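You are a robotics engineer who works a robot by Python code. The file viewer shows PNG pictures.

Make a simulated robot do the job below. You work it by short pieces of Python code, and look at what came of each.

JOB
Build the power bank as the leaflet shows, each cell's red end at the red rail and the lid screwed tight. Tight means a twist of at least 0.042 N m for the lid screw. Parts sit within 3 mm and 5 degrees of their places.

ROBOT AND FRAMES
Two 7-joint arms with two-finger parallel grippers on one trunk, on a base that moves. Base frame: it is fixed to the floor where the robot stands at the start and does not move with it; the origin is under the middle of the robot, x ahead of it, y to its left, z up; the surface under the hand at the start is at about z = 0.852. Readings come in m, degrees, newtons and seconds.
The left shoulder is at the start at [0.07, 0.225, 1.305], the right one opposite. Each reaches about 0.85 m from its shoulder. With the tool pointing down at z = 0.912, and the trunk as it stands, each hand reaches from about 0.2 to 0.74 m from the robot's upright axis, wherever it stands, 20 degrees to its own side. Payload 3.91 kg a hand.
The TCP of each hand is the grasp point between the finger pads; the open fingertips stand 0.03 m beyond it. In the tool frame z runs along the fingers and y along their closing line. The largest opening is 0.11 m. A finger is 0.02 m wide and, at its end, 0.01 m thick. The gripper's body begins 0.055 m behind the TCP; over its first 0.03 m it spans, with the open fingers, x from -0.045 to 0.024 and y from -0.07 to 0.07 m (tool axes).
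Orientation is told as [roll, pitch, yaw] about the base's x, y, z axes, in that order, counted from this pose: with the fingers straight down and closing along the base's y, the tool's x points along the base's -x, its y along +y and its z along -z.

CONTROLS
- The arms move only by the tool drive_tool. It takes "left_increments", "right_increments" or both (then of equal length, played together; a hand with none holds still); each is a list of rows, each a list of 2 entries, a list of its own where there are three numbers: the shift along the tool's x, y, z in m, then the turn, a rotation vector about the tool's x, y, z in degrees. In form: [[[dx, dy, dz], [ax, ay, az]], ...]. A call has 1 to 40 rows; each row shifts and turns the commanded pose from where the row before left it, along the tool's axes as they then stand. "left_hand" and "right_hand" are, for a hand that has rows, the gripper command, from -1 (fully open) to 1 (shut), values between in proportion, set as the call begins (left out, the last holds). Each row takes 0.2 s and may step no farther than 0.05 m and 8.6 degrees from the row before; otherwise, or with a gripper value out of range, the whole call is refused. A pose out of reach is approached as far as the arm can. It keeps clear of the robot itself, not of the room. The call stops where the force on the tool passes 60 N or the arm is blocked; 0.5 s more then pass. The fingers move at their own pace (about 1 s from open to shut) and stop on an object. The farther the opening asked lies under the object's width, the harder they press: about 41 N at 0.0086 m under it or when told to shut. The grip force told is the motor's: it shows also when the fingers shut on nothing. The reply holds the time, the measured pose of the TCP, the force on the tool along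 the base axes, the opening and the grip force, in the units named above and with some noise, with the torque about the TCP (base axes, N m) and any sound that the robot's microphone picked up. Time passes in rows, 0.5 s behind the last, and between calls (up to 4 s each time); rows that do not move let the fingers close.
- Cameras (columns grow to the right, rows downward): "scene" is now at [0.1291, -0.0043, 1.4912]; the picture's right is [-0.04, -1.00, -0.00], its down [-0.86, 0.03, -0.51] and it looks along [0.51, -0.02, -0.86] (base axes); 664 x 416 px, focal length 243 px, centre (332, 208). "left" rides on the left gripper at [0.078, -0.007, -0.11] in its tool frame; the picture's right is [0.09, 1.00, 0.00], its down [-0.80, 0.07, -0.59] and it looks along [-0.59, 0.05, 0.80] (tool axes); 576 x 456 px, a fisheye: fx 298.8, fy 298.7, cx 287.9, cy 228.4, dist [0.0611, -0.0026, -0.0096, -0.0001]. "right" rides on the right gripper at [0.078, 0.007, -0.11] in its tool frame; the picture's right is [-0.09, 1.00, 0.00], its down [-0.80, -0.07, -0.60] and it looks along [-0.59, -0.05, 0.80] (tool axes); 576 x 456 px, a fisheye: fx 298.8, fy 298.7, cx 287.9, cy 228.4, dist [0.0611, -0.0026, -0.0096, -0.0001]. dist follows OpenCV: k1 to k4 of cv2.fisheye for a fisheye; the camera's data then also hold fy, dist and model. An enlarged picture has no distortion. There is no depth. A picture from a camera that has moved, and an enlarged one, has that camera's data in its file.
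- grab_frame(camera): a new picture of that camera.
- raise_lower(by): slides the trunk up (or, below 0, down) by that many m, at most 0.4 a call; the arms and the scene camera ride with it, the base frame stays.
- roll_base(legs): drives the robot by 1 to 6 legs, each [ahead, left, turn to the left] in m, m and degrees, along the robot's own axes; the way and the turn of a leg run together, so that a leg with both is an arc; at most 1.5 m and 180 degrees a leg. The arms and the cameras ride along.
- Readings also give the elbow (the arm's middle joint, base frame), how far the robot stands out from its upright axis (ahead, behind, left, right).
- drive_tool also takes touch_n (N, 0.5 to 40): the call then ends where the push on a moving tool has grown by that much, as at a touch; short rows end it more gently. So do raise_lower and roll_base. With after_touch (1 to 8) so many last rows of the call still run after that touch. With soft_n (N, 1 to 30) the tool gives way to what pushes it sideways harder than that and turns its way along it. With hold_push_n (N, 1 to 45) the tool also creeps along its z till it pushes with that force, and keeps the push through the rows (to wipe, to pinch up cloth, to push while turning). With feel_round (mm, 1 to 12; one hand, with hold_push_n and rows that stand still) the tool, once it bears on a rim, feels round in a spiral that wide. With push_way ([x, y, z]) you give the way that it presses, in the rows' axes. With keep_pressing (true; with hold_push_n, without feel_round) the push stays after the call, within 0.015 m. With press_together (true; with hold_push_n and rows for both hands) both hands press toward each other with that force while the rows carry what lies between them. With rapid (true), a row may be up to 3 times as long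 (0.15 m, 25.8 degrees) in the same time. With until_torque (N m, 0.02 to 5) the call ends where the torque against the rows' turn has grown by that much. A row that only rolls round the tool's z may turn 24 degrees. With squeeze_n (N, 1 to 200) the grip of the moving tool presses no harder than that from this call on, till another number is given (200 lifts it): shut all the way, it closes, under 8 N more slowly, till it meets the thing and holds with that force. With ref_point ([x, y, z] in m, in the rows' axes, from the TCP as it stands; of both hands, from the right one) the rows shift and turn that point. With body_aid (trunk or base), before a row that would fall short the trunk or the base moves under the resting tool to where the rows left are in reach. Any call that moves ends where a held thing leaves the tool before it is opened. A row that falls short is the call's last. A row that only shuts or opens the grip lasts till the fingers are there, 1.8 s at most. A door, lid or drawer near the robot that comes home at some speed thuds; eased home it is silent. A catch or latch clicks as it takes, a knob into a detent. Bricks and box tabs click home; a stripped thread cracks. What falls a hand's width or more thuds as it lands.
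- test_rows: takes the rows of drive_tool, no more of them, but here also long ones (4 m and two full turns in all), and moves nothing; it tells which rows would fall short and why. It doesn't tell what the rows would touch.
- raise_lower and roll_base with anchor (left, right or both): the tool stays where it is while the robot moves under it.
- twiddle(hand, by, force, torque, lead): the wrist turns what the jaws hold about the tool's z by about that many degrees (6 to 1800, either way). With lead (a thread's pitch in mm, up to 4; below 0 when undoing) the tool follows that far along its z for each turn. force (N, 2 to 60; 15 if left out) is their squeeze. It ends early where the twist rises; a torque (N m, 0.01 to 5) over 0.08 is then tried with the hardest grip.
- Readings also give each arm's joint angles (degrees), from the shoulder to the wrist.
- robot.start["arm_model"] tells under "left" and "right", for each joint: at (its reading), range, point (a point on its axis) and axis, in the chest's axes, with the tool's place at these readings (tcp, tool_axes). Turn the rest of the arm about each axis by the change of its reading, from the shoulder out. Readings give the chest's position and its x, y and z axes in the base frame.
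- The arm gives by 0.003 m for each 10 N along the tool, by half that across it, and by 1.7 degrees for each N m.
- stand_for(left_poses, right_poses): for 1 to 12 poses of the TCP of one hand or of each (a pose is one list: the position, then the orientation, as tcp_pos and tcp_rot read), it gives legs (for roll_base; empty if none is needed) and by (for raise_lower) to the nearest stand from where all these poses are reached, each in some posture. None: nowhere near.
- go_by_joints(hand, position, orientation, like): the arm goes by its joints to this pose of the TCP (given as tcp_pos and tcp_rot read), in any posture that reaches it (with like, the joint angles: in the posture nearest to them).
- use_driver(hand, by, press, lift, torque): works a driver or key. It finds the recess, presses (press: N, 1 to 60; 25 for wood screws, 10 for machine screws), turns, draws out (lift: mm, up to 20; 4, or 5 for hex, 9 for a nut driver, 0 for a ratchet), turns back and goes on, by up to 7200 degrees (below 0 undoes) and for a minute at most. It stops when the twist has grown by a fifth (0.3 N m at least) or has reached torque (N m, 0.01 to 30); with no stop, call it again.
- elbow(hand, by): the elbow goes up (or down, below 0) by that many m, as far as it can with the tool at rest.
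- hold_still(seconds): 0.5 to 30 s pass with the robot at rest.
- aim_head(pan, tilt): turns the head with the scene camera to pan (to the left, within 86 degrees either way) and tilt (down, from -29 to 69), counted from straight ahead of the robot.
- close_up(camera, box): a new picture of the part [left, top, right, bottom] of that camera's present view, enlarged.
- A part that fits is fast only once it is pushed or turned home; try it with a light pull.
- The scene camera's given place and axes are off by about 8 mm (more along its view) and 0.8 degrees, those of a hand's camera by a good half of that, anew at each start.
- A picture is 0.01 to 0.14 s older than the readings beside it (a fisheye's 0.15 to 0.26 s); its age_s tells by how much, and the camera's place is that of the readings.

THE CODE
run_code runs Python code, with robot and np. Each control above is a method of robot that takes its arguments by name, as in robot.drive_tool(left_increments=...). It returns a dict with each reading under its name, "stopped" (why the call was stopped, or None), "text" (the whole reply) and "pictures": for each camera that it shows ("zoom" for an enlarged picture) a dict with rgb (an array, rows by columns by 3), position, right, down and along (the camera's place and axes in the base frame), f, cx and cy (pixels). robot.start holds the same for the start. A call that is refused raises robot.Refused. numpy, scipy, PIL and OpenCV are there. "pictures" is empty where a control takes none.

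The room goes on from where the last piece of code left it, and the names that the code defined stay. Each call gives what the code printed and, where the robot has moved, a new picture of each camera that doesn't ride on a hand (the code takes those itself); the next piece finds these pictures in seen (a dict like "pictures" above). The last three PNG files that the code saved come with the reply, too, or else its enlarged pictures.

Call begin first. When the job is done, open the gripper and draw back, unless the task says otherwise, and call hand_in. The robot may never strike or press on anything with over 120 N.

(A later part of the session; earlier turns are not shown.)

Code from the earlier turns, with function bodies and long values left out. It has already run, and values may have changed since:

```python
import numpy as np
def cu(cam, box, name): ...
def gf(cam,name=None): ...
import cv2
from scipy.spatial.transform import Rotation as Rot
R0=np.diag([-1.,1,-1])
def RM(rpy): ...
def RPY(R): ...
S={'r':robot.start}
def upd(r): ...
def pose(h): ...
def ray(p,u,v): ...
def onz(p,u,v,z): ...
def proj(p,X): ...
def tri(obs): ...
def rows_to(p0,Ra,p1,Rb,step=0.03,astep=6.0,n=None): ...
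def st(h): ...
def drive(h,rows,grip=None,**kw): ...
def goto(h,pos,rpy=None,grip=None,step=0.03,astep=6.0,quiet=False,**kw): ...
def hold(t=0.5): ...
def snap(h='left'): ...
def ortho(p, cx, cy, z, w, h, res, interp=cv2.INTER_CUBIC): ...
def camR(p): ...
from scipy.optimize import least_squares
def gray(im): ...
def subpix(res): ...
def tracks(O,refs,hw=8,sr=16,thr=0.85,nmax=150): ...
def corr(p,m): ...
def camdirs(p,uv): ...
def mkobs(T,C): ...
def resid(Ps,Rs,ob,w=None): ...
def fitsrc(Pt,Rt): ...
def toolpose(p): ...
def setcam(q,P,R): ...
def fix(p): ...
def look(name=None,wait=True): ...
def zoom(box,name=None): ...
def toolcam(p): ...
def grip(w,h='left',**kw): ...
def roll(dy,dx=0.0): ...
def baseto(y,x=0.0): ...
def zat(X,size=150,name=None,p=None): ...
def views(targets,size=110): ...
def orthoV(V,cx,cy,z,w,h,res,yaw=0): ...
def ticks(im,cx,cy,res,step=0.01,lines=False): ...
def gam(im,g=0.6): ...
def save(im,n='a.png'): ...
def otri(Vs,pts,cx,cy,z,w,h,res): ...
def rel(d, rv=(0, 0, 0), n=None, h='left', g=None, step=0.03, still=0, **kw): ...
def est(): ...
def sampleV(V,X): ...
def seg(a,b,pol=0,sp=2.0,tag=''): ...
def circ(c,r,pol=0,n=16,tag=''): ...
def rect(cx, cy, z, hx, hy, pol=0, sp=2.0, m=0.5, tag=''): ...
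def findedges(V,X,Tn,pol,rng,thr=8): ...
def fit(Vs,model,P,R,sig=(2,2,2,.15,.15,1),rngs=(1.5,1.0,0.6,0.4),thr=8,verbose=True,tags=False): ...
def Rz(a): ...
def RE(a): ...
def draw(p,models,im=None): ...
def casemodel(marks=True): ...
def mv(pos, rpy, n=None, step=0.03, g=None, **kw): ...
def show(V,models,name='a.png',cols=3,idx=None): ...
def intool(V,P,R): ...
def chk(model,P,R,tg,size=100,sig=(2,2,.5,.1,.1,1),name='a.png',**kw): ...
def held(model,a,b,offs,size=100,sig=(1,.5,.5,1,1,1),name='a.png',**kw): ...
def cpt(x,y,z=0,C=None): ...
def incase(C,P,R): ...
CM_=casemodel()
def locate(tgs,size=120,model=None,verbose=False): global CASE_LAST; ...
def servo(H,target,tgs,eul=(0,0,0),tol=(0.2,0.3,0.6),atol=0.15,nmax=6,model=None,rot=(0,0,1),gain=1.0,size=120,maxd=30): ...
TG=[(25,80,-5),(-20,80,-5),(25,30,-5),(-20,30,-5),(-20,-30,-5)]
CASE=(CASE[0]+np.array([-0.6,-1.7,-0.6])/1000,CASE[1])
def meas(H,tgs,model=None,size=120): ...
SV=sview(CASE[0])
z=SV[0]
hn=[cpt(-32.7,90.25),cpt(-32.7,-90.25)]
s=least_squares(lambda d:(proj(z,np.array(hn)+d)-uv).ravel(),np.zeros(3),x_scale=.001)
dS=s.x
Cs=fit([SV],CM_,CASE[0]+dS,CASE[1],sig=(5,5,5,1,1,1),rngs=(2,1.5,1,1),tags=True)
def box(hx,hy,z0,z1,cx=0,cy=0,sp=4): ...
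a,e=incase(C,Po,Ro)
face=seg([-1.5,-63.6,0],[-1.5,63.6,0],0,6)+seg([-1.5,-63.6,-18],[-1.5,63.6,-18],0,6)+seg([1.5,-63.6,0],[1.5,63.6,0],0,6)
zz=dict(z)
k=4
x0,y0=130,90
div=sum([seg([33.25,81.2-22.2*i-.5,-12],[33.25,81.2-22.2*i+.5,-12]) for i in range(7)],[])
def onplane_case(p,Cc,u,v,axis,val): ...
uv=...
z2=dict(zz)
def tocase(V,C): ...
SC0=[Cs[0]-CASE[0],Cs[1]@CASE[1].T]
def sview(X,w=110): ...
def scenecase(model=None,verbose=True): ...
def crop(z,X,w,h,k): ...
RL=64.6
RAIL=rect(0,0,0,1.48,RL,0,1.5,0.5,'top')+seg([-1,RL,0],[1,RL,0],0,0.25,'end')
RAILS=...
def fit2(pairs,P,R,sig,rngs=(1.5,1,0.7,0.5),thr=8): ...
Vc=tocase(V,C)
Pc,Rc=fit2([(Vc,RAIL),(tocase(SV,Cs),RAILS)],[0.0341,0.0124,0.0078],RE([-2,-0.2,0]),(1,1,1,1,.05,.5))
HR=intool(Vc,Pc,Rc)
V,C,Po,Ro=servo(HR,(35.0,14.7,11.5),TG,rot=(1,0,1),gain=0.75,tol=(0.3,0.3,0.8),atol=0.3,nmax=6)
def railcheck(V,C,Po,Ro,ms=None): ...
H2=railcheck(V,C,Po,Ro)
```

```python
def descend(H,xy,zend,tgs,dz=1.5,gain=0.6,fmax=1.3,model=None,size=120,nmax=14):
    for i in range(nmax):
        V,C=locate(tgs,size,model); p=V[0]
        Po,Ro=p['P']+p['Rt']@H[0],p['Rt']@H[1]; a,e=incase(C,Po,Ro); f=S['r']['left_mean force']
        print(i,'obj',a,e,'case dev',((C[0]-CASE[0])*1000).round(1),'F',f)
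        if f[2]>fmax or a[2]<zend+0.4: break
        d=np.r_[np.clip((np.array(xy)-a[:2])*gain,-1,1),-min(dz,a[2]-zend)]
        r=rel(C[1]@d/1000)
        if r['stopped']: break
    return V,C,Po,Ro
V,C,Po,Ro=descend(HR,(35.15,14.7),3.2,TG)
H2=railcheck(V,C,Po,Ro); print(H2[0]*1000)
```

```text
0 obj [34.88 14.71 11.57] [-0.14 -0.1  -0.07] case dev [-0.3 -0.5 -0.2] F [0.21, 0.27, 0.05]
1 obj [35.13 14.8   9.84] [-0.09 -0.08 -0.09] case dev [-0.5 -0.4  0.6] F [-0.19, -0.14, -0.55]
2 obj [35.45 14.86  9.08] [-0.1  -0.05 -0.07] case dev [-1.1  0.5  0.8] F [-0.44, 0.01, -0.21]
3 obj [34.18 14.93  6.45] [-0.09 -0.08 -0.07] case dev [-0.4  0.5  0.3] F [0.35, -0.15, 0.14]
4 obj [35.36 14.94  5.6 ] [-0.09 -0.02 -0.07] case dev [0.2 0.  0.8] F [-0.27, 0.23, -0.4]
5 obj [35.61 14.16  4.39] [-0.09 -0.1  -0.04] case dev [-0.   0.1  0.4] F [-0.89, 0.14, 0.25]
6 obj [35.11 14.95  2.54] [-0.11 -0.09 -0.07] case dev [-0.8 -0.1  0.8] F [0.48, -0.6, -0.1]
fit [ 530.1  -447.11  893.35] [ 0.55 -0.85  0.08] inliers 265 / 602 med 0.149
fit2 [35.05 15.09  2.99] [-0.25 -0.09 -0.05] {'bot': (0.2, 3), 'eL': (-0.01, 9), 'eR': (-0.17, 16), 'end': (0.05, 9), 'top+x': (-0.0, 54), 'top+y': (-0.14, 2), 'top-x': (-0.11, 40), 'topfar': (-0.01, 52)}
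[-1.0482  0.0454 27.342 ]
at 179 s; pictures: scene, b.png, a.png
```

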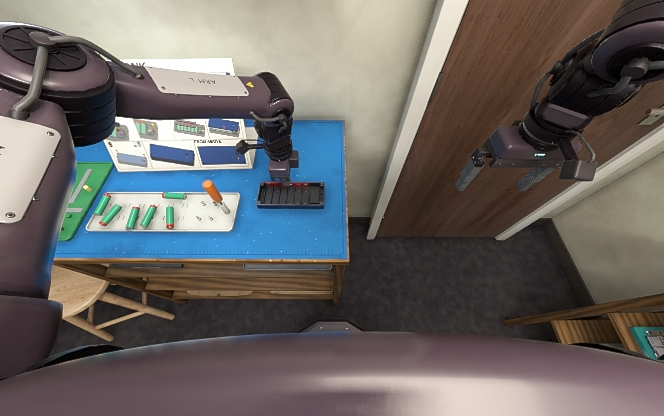

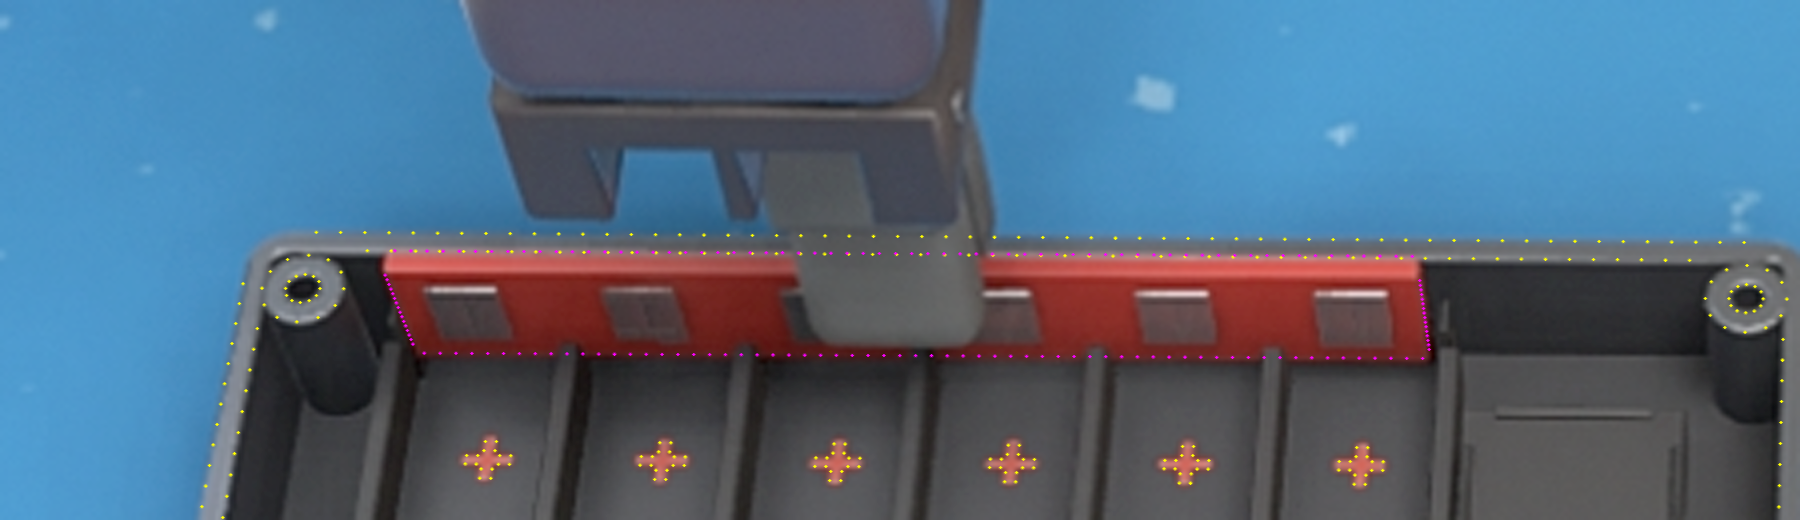

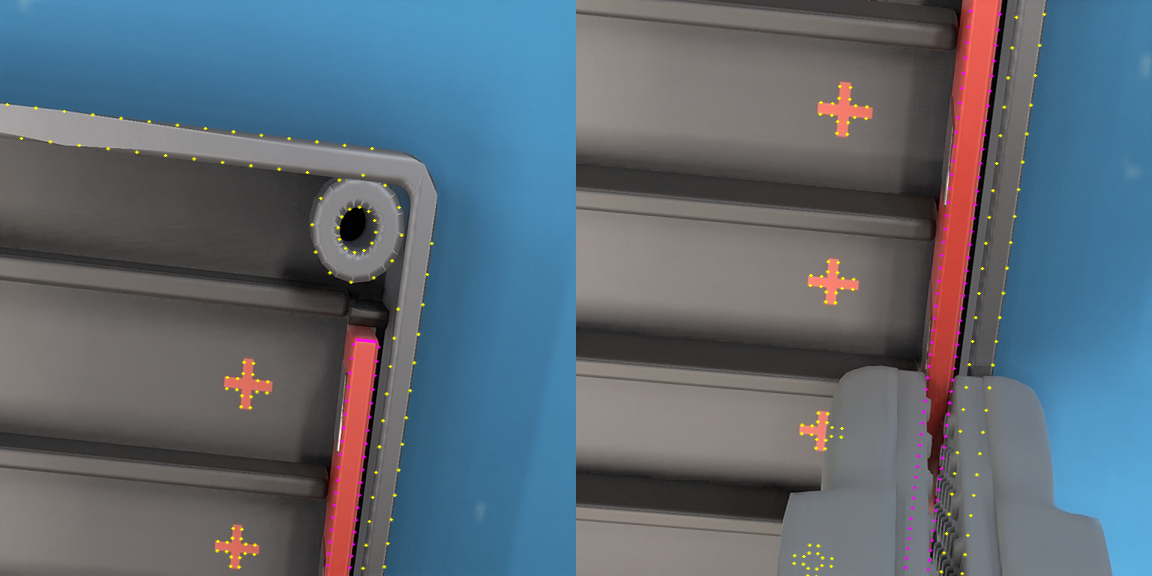

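```python
r=grip(0.010); st('left')
rel([0,0,0.015],n=3)
V,C=locate(TG,verbose=True)
H2=railcheck(V,C,cpt(35.2,14.7,-3,C),C[1])
```

```text
left t 180.0 pos [0.5623, -0.4306, 0.9066] rot [0.1, 0.9, -90.4] F [-0.5, -0.3, -0.5] T [0.03, -0.03, -0.03] open 0.01 grip 0.0 stopped None
fit [ 528.3  -446.94  874.45] [-0.    0.06 -0.44] inliers 295 / 602 med 0.071
fit [ 530.08 -447.16  893.39] [ 0.56 -0.89  0.1 ] inliers 275 / 602 med 0.149
fit2 [35.21 14.83 -2.33] [-0.31 -0.   -0.06] {'bot': (0.0, 8), 'eL': (0.0, 8), 'eR': (-0.04, 12), 'end': (-0.0, 9), 'top+x': (0.04, 59), 'top+y': (0.04, 2), 'top-x': (0.05, 59), 'topfar': (-0.0, 53)}
at 181 s; pictures: scene, b.png, a.png
```

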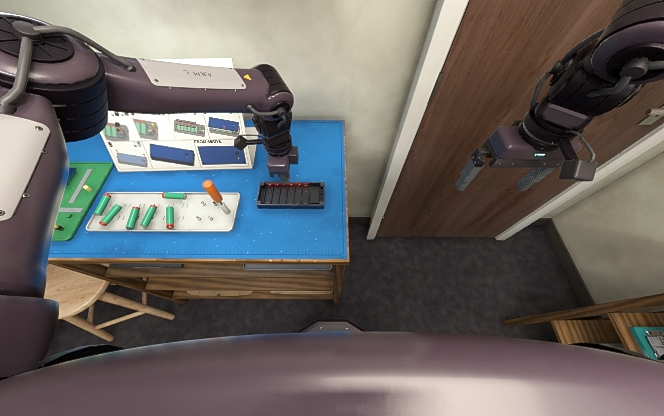

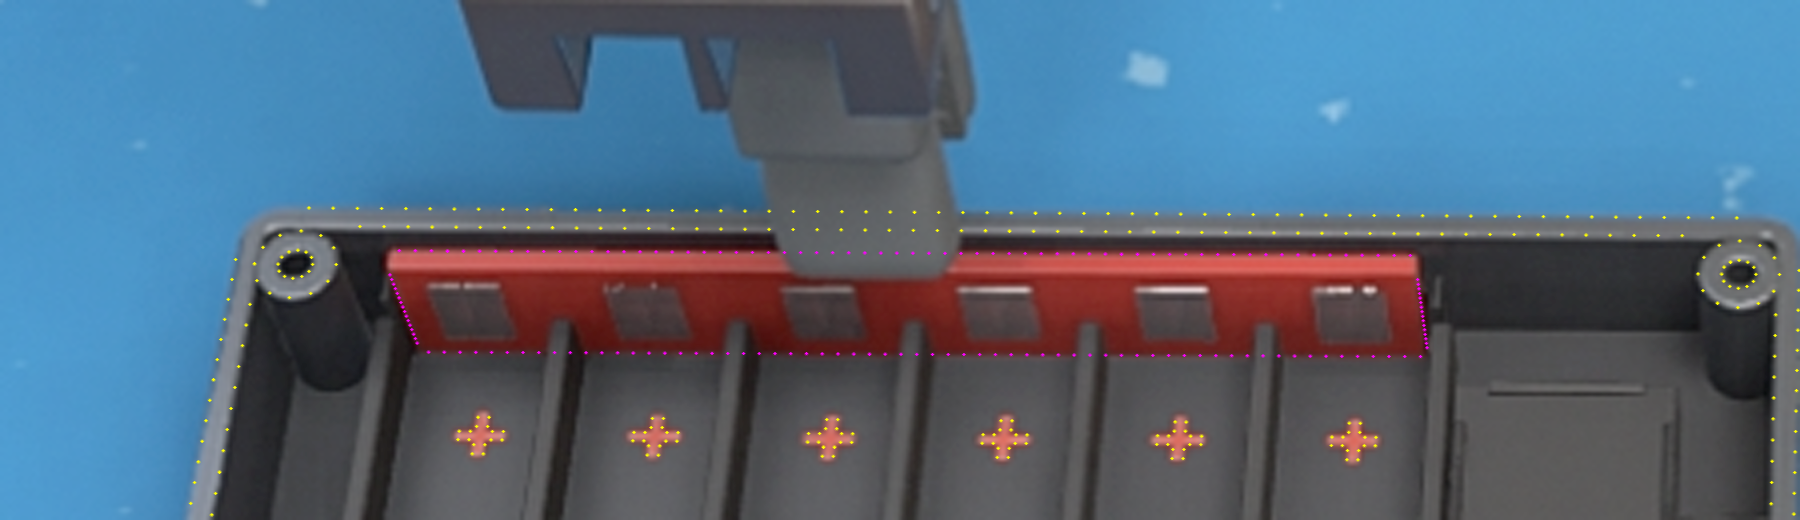

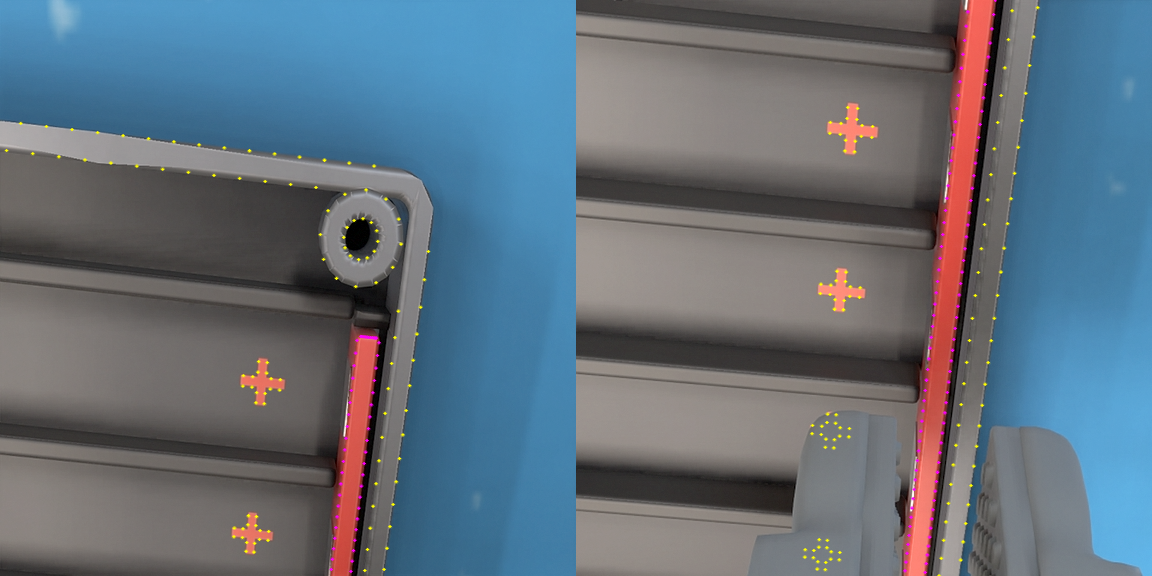

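```python
def to_tray(yaw):
    P=look(wait=False)['P']; mv([P[0],P[1],0.97],look(wait=False)['Rt']); mv([0.50,-0.44,1.10],[0,0,yaw]); baseto(0.0)
to_tray(-90)
grip(0.016)
mv([0.4433,0.3656,1.0],[0,0,-89.8]); mv([0.4433,0.3656,0.912],[0,0,-89.8],step=0.015)
RT=[[0.4433,y,0.875] for y in(0.41,0.37,0.32)]
RAIL2=RAIL+seg([-1,-RL,0],[1,-RL,0],0,0.25,'end2')
V,P,R=chk(RAIL2,[0.4433,0.3656,0.8745],Rz(0.2),RT,sig=(2,2,2,.1,.1,1),rngs=(2,1.5,1,.6,.4),tags=True)
```

```text
base [-0.0078, -0.0022, 1.0] None
fit [443.21 363.81 875.23] [-0.    0.    0.48] inliers 121 / 194 med 0.061
{'end': (-0.01, 9), 'end2': (-0.0, 9), 'top+x': (0.17, 74), 'top+y': (-0.01, 2), 'top-x': (0.06, 86), 'top-y': (0.05, 2)}
hand [440.9 364.3 915.1] [  0.14  -0.06 -89.7 ] obj in tool [-0.41  2.19 39.89] F [0.08, 0.02, 0.05] open 0.0158
at 194 s; pictures: scene, a.png
```

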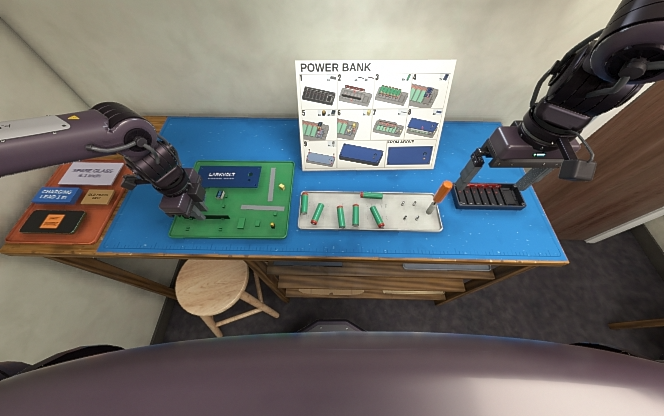

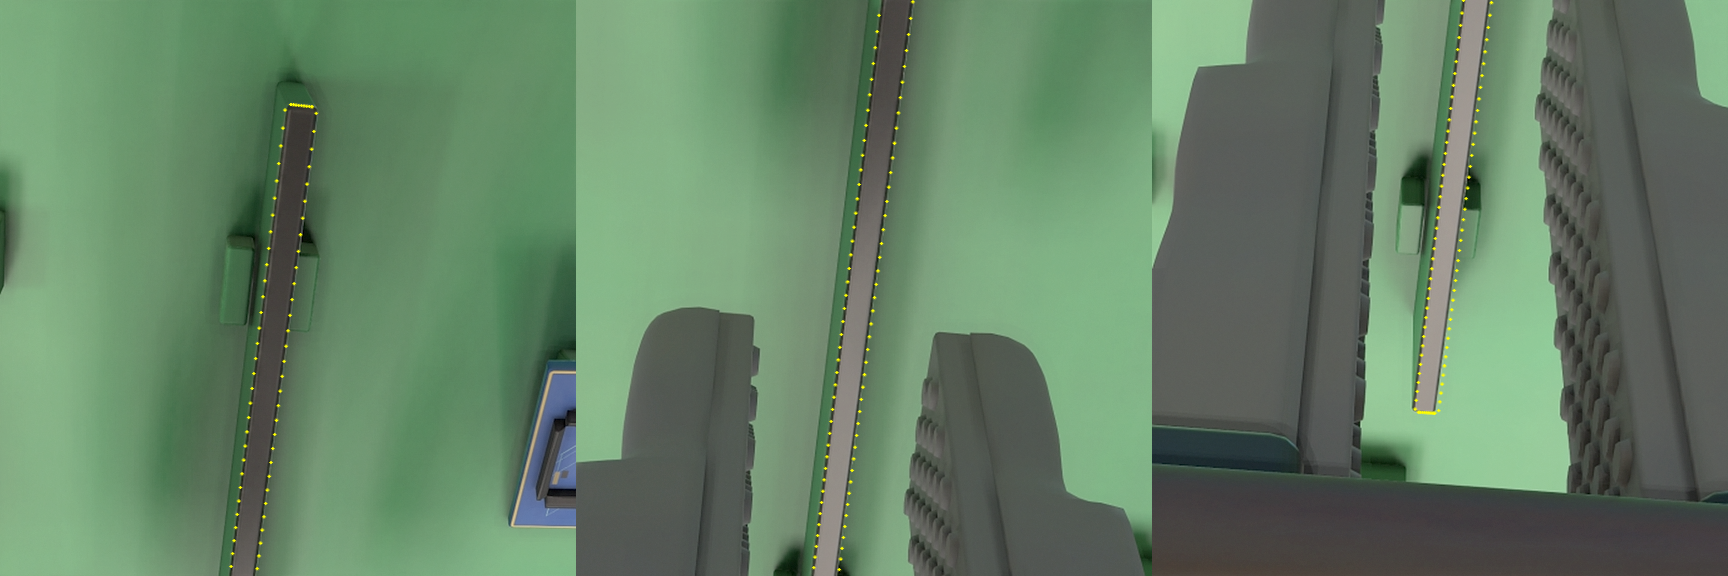

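```python
def approach(model,P,R,want,tg,tol=(0.5,0.35,0.5),gain=0.8,nmax=5,size=100,sig=(2,2,1,.1,.1,1),name='a.png',**kw):
    for i in range(nmax+1):
        V,P1,R1=chk(model,P,R,tg,size,sig,None,verbose=False,**kw); a,b=intool(V,P1,R1); d=a*1000-np.array(want)
        print('    obj',(P1*1000).round(1),Rot.from_matrix(R1).as_euler('xyz',degrees=True).round(2))
        if np.all(abs(d)<tol) or i==nmax: break
        d=np.where(abs(d)<np.array(tol)*0.5,0,d); g=np.where(abs(d)>3,(abs(d)-0.6)/np.maximum(abs(d),1e-6),gain)
        r=rel(V[0]['Rt']@(d*g)/1000,step=0.004)
        if r['stopped']: break
    if name: show(V,[(model,P1,R1)],name)
    return V,P1,R1
V,P,R=approach(RAIL,[0.4431,0.3640,0.875],Rz(0.2),(0,0,26.8),RT,sig=(2,2,.3,.1,.1,.3))
grip(0.006); grip(0.0,squeeze_n=25); st('left')
HB=intool(V,P,R)
rel([0,0,0.006],n=3); rel([0,0,0.024],n=4); st('left')
V,P,R=held(RAIL,*HB,[[0,.045,0],[0,0,0],[0,-.045,0]],sig=(.5,1,.3,.3,.1,1)); HB=intool(V,P,R)
```

```text
hand [440.9 364.2 915.2] [  0.15  -0.06 -89.69] obj in tool [-0.51  1.95 40.21] F [-0.21, 0.23, 0.05] open 0.0158
    obj [443.  363.7 875. ] [-0.    0.    0.26]
hand [442.5 365.3 901.3] [  0.06  -0.1  -89.77] obj in tool [-0.58  0.81 26.36] F [0.04, 0.0, -0.21] open 0.0158
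    obj [443.3 364.7 875. ] [-0.    0.    0.39]
hand [443.9 364.7 901.9] [  0.05  -0.07 -89.7 ] obj in tool [ 0.14 -0.37 26.97] F [0.03, 0.16, -0.32] open 0.0158
    obj [443.5 364.8 875. ] [0.   0.   0.26]
hand [443.  362.7 901.9] [  0.07  -0.09 -89.65] obj in tool [ 1.01  0.49 26.91] F [0.31, 0.06, 0.11] open 0.0158
    obj [443.5 363.6 875. ] [-0.    0.    0.31]
hand [443.  362.7 901.9] [  0.07  -0.09 -89.65] obj in tool [ 1.03  0.55 26.9 ] F [0.53, -0.13, -0.14] open 0.0158
    obj [443.5 363.6 875. ] [-0.    0.    0.32]
hand [443.4 365.4 901.1] [  0.04  -0.12 -89.68] obj in tool [-0.2  -0.64 26.09] F [-0.07, -0.32, 0.52] open 0.0158
    obj [442.8 365.1 875. ] [-0.    0.    0.24]
left t 201.8 pos [0.4436, 0.3657, 0.9011] rot [-0.1, -0.3, -89.7] F [-0.1, 0.5, 0.6] T [-0.02, -0.02, 0.06] open 0.002 grip 40.7 stopped None
left t 204.1 pos [0.4432, 0.3638, 0.9317] rot [-0.1, 0.0, -89.9] F [0.3, -0.4, 0.4] T [0.0, 0.01, -0.02] open 0.0021 grip 25.1 stopped None
fit [443.97 364.22 905.72] [ 0.09  0.23 -0.17] inliers 95 / 185 med 0.041
hand [444.2 364.3 931.8] [ -0.19  -0.02 -89.96] obj in tool [-0.11 -0.11 26.03] F [0.31, -0.11, -0.11] open 0.0021
at 205 s; pictures: scene, a.png
```

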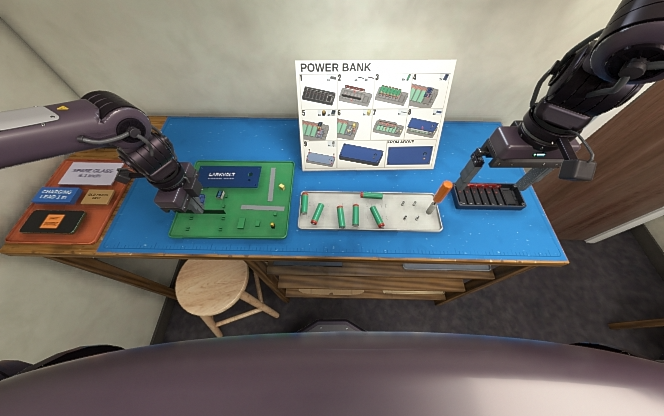

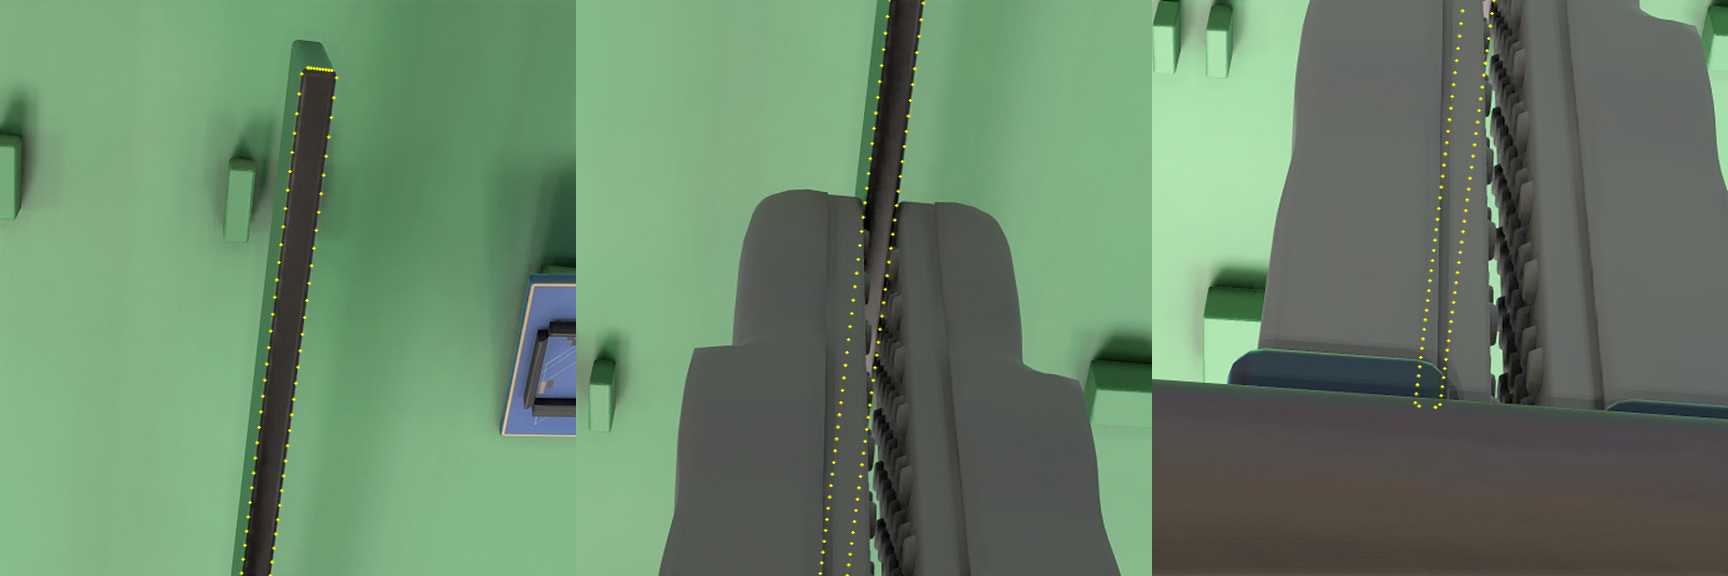

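```python
def to_case(yaw,base=-0.57):
    p=look(wait=False); P=p['P']; mv([P[0],P[1],1.0],p['Rt']); mv([0.50,0.14,1.10],[0,0,yaw]); baseto(base)
to_case(-90)
tg=cpt(42,14.7); mv([tg[0],tg[1],0.97],[0,0,-90.37]); mv([tg[0],tg[1],0.932],[0,0,-90.37],step=0.01)
V,C,Po,Ro=meas(HB,TG)
H2=railcheck(V,C,Po,Ro); print(H2[0]*1000)
```

```text
base [-0.0038, -0.5571, 0.6] None
0 obj [41.48 15.14 29.69] [0.19 0.01 0.07] case dev [-0.4 -0.   0. ] F [-0.33, -0.35, 0.15]
fit [ 530.11 -447.25  893.47] [ 0.54 -0.75  0.07] inliers 274 / 602 med 0.147
fit2 [41.55 14.74 29.15] [0.18 0.01 0.07] {'bot': (-0.07, 64), 'eL': (-0.06, 16), 'eR': (0.05, 16), 'end': (0.02, 9), 'top+x': (0.05, 45), 'top+y': (-0.16, 2), 'top-x': (0.05, 39), 'topfar': (0.05, 53)}
[-0.5087 -0.0444 26.5744]
at 217 s; pictures: scene, b.png, a.png
```

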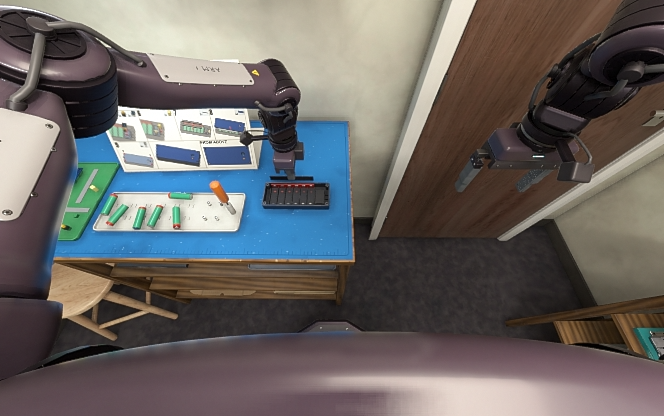

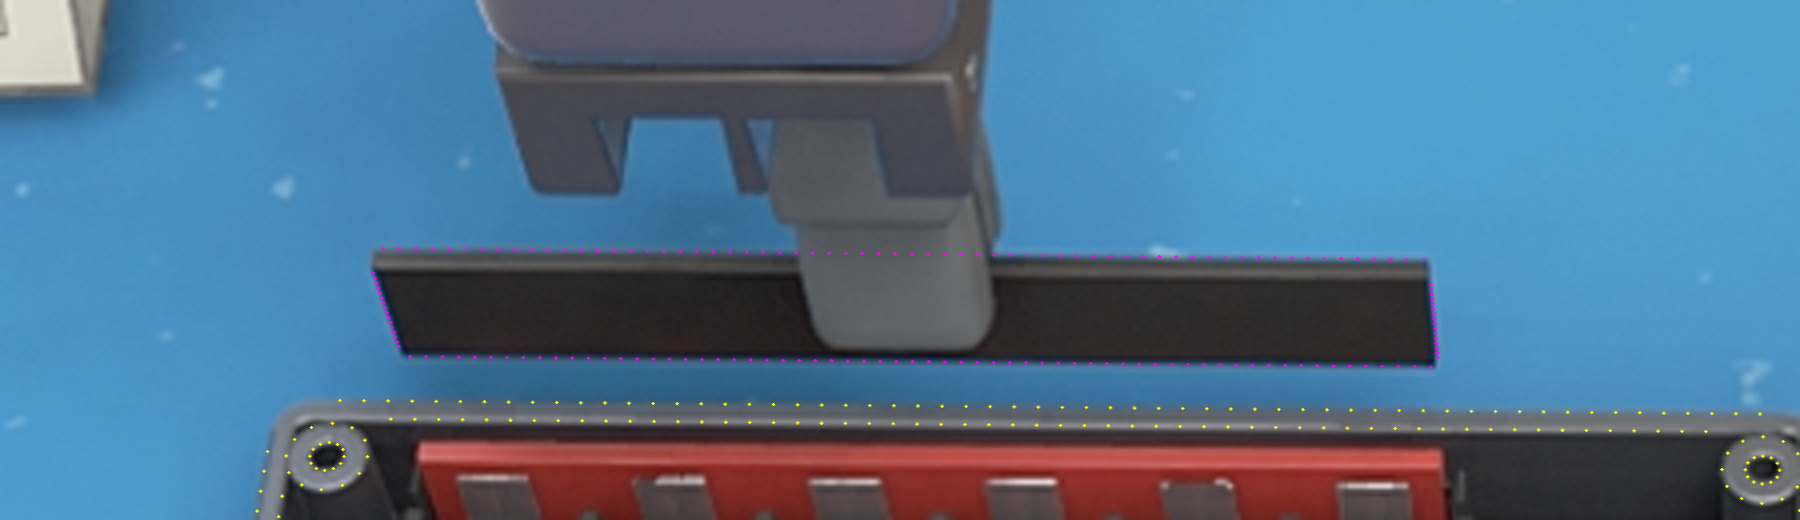

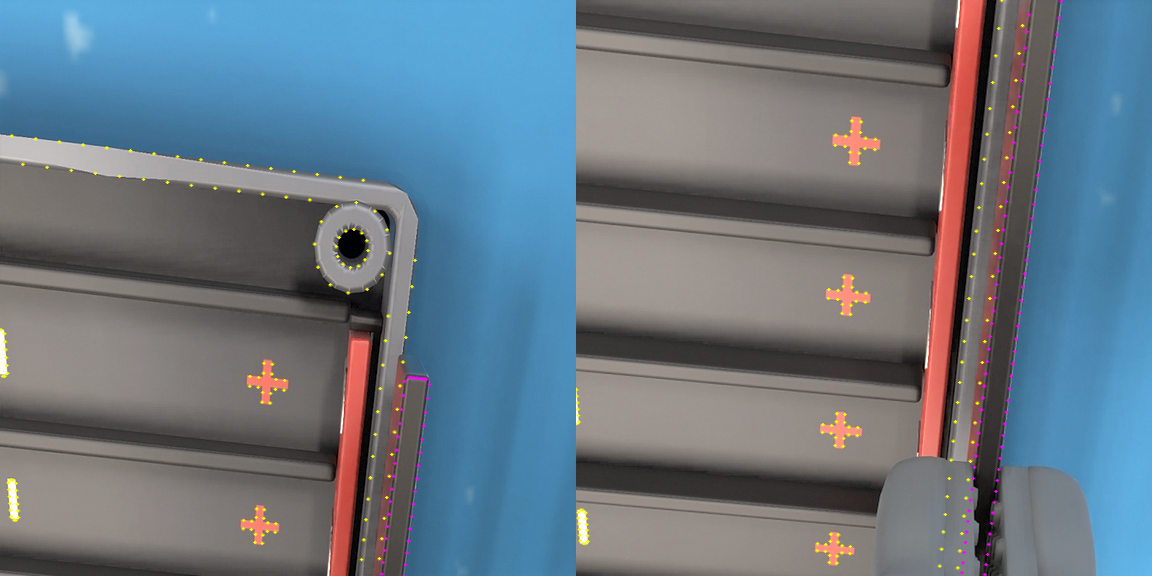

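```python
HB=H2
rel(C[1]@np.array([-0.0763,0,0]),step=0.015)
TGn=[(-25,80,-5),(20,80,-5),(-25,30,-5),(20,30,-5),(20,-30,-5)]
V,C,Po,Ro=servo(HB,(-35.0,14.7,22),TGn,rot=(1,1,1),gain=0.7,tol=(0.5,0.6,2),atol=0.3,nmax=4)
V,C,Po,Ro=descend(HB,(-35.05,14.7),11.5,TGn,dz=3)
V,C,Po,Ro=servo(HB,(-35.0,14.7,11.3),TGn,rot=(0,0,1),gain=0.6,tol=(0.3,0.3,1),atol=0.2,nmax=4)
show(V,[(CM_,*C),(RAIL,Po,Ro)],idx=[1,3])
```

```text
0 obj [-36.78  15.55  30.23] [0.22 0.05 0.03] case dev [ 0.  -0.1 -0.7] F [0.04, 0.14, 0.08]
1 obj [-34.57  15.31  23.49] [-0.27  0.17  0.03] case dev [ 0.2 -0.2  0.1] F [0.3, -0.04, -0.17]
2 obj [-34.5   14.59  22.7 ] [0.25 0.16 0.05] case dev [ 1.3 -0.3  1.3] F [0.04, 0.27, -0.33]
3 obj [-35.02  14.83  22.45] [-0.15  0.25  0.05] case dev [ 0.4 -0.6 -0.4] F [-0.24, 0.04, 0.15]
0 obj [-35.06  14.84  22.53] [-0.14  0.24  0.03] case dev [ 0.4 -0.7 -0.4] F [0.25, 0.1, 0.01]
1 obj [-35.01  14.99  18.59] [-0.17  0.23  0.03] case dev [ 1.   0.1 -0.3] F [0.22, 0.15, -0.16]
2 obj [-34.78  14.19  16.12] [-0.17  0.23  0.07] case dev [ 1.  -0.2  0.4] F [0.19, 0.08, -0.32]
3 obj [-34.95  14.68  13.16] [-0.13  0.27  0.07] case dev [-0.2 -0.1  0.5] F [-0.02, 0.23, -0.72]
4 obj [-35.84  14.85  11.95] [-0.18  0.23  0.04] case dev [ 1.3 -0.1  0.5] F [0.2, -0.1, 0.19]
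5 obj [-34.75  14.05  11.46] [-0.13  0.27  0.05] case dev [ 1.  -1.   0.7] F [-0.22, -0.15, 0.01]
0 obj [-34.67  14.14  11.5 ] [-0.14  0.27  0.07] case dev [ 1.1 -1.1  0.7] F [0.01, -0.28, -0.19]
1 obj [-34.67  14.15  11.52] [-0.12  0.28  0.07] case dev [ 1.1 -1.1  0.7] F [0.2, -0.39, 0.31]
2 obj [-34.54  15.48  11.81] [-0.17  0.27  0.05] case dev [0.  0.1 0.5] F [0.15, -0.19, -0.23]
3 obj [-34.55  15.33  11.82] [-0.17  0.27  0.04] case dev [0.  0.1 0.5] F [-0.1, -0.05, -0.47]
4 obj [-35.93  14.13  10.65] [-0.11  0.28  0.04] case dev [-0.4 -0.1 -1. ] F [0.25, 0.12, -0.08]
at 232 s; pictures: scene, a.png
```

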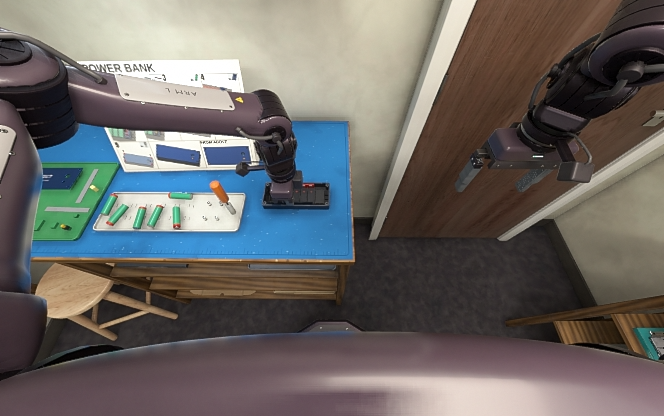

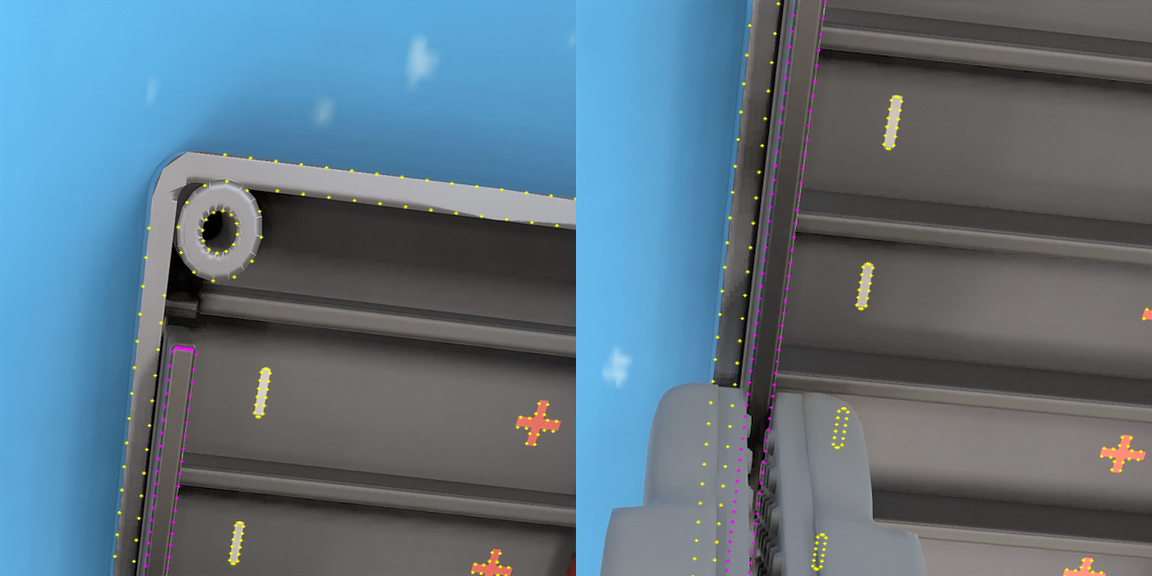

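```python
rel(C[1]@np.array([0.0005,0.0003,0.0015]))
V,C,Po,Ro=descend(HB,(-35.1,14.7),4.0,TGn,dz=1.5,gain=0.5)
show(V,[(CM_,*C),(RAIL,Po,Ro)],idx=[1,3])
```

```text
0 obj [-35.73  14.39  12.14] [-0.16  0.27  0.05] case dev [ 0.4 -0.1  0.2] F [0.44, -0.23, 0.19]
1 obj [-35.68  14.6   11.33] [-0.15  0.26  0.05] case dev [0.1 0.1 0.4] F [0.06, 0.08, 0.07]
2 obj [-35.58  14.72   9.43] [-0.18  0.25  0.06] case dev [ 0.5 -0.7 -0. ] F [-0.46, -0.14, 0.09]
3 obj [-34.61  14.22   7.11] [-0.15  0.28  0.02] case dev [ 0.8 -0.3  1.6] F [0.0, -0.26, -0.02]
4 obj [-35.04  14.76   5.46] [-0.16  0.25  0.  ] case dev [ 0.2 -0.3  0.6] F [-0.38, 0.03, 0.13]
5 obj [-35.35  14.34   3.87] [-0.14  0.25  0.03] case dev [0.7 0.2 0.2] F [0.05, 0.13, -0.5]
at 239 s; pictures: scene, a.png
```

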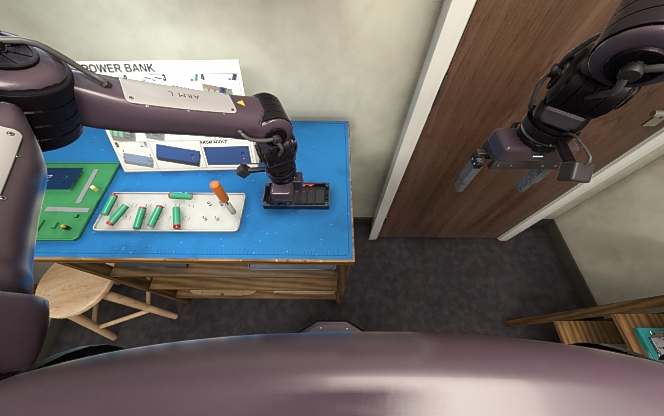

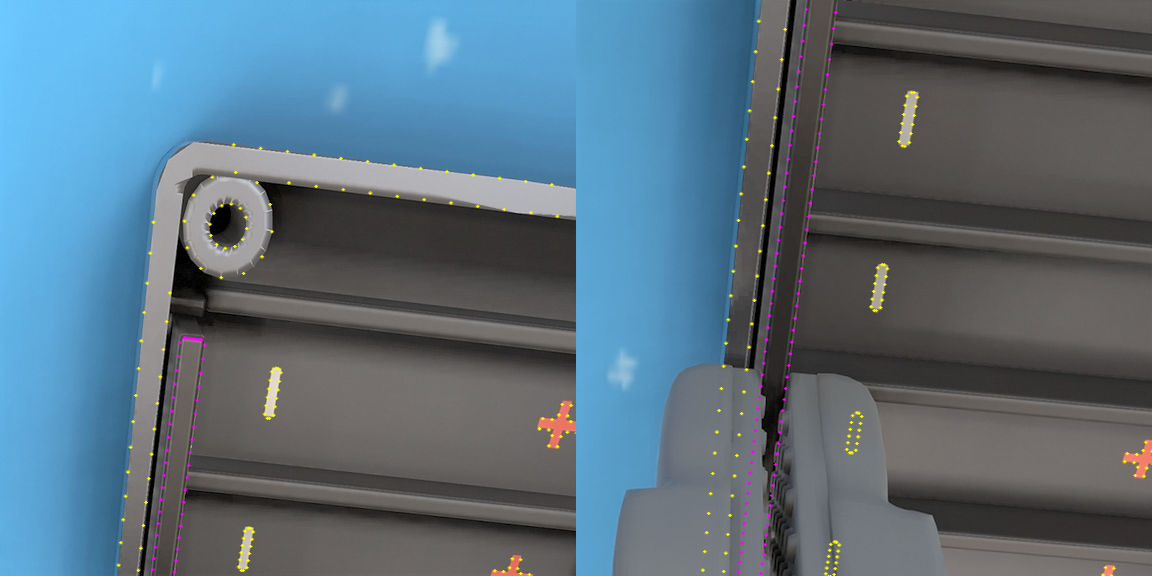

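```python
r=grip(0.010); rel([0,0,0.02],n=3)
V,C=locate(TGn,verbose=True)
H2=railcheck(V,C,cpt(-35.2,14.7,-2.6,C),C[1])
grip(0.06)
mv([0.58,-0.45,0.96],[0,0,-45]);mv([0.61,-0.45,0.95],[0,0,0])
TALL=[(x,y,-5) for x in(-22,22) for y in(72,24,-24,-72)]
V,C=locate(TALL,110,verbose=True)
def caseortho(V,C,z=0,name='c.png',cx=0,cy=0,w=0.21,h=0.10,res=0.00013):
    im=ticks(gam(orthoV(tocase(V,C),cx,cy,z/1000,w,h,res)),cx,cy,res); save(im,name); return im
caseortho(V,C,-2.6);
```

```text
fit [ 528.65 -447.98  874.53] [-0.05  0.03 -0.33] inliers 320 / 602 med 0.062
fit [ 529.99 -447.42  893.47] [ 0.52 -0.82  0.1 ] inliers 219 / 602 med 0.148
fit2 [-36.04  14.68  -0.38] [-0.75 -0.    0.06] {'end': (-0.0, 9), 'top+x': (-0.18, 59), 'top+y': (-0.23, 2), 'top-x': (-0.06, 60), 'topfar': (-0.07, 26)}
fit [ 528.14 -444.54  874.67] [-0.08 -0.   -0.34] inliers 435 / 602 med 0.044
at 247 s; pictures: scene, b.png, a.png, c.png
```

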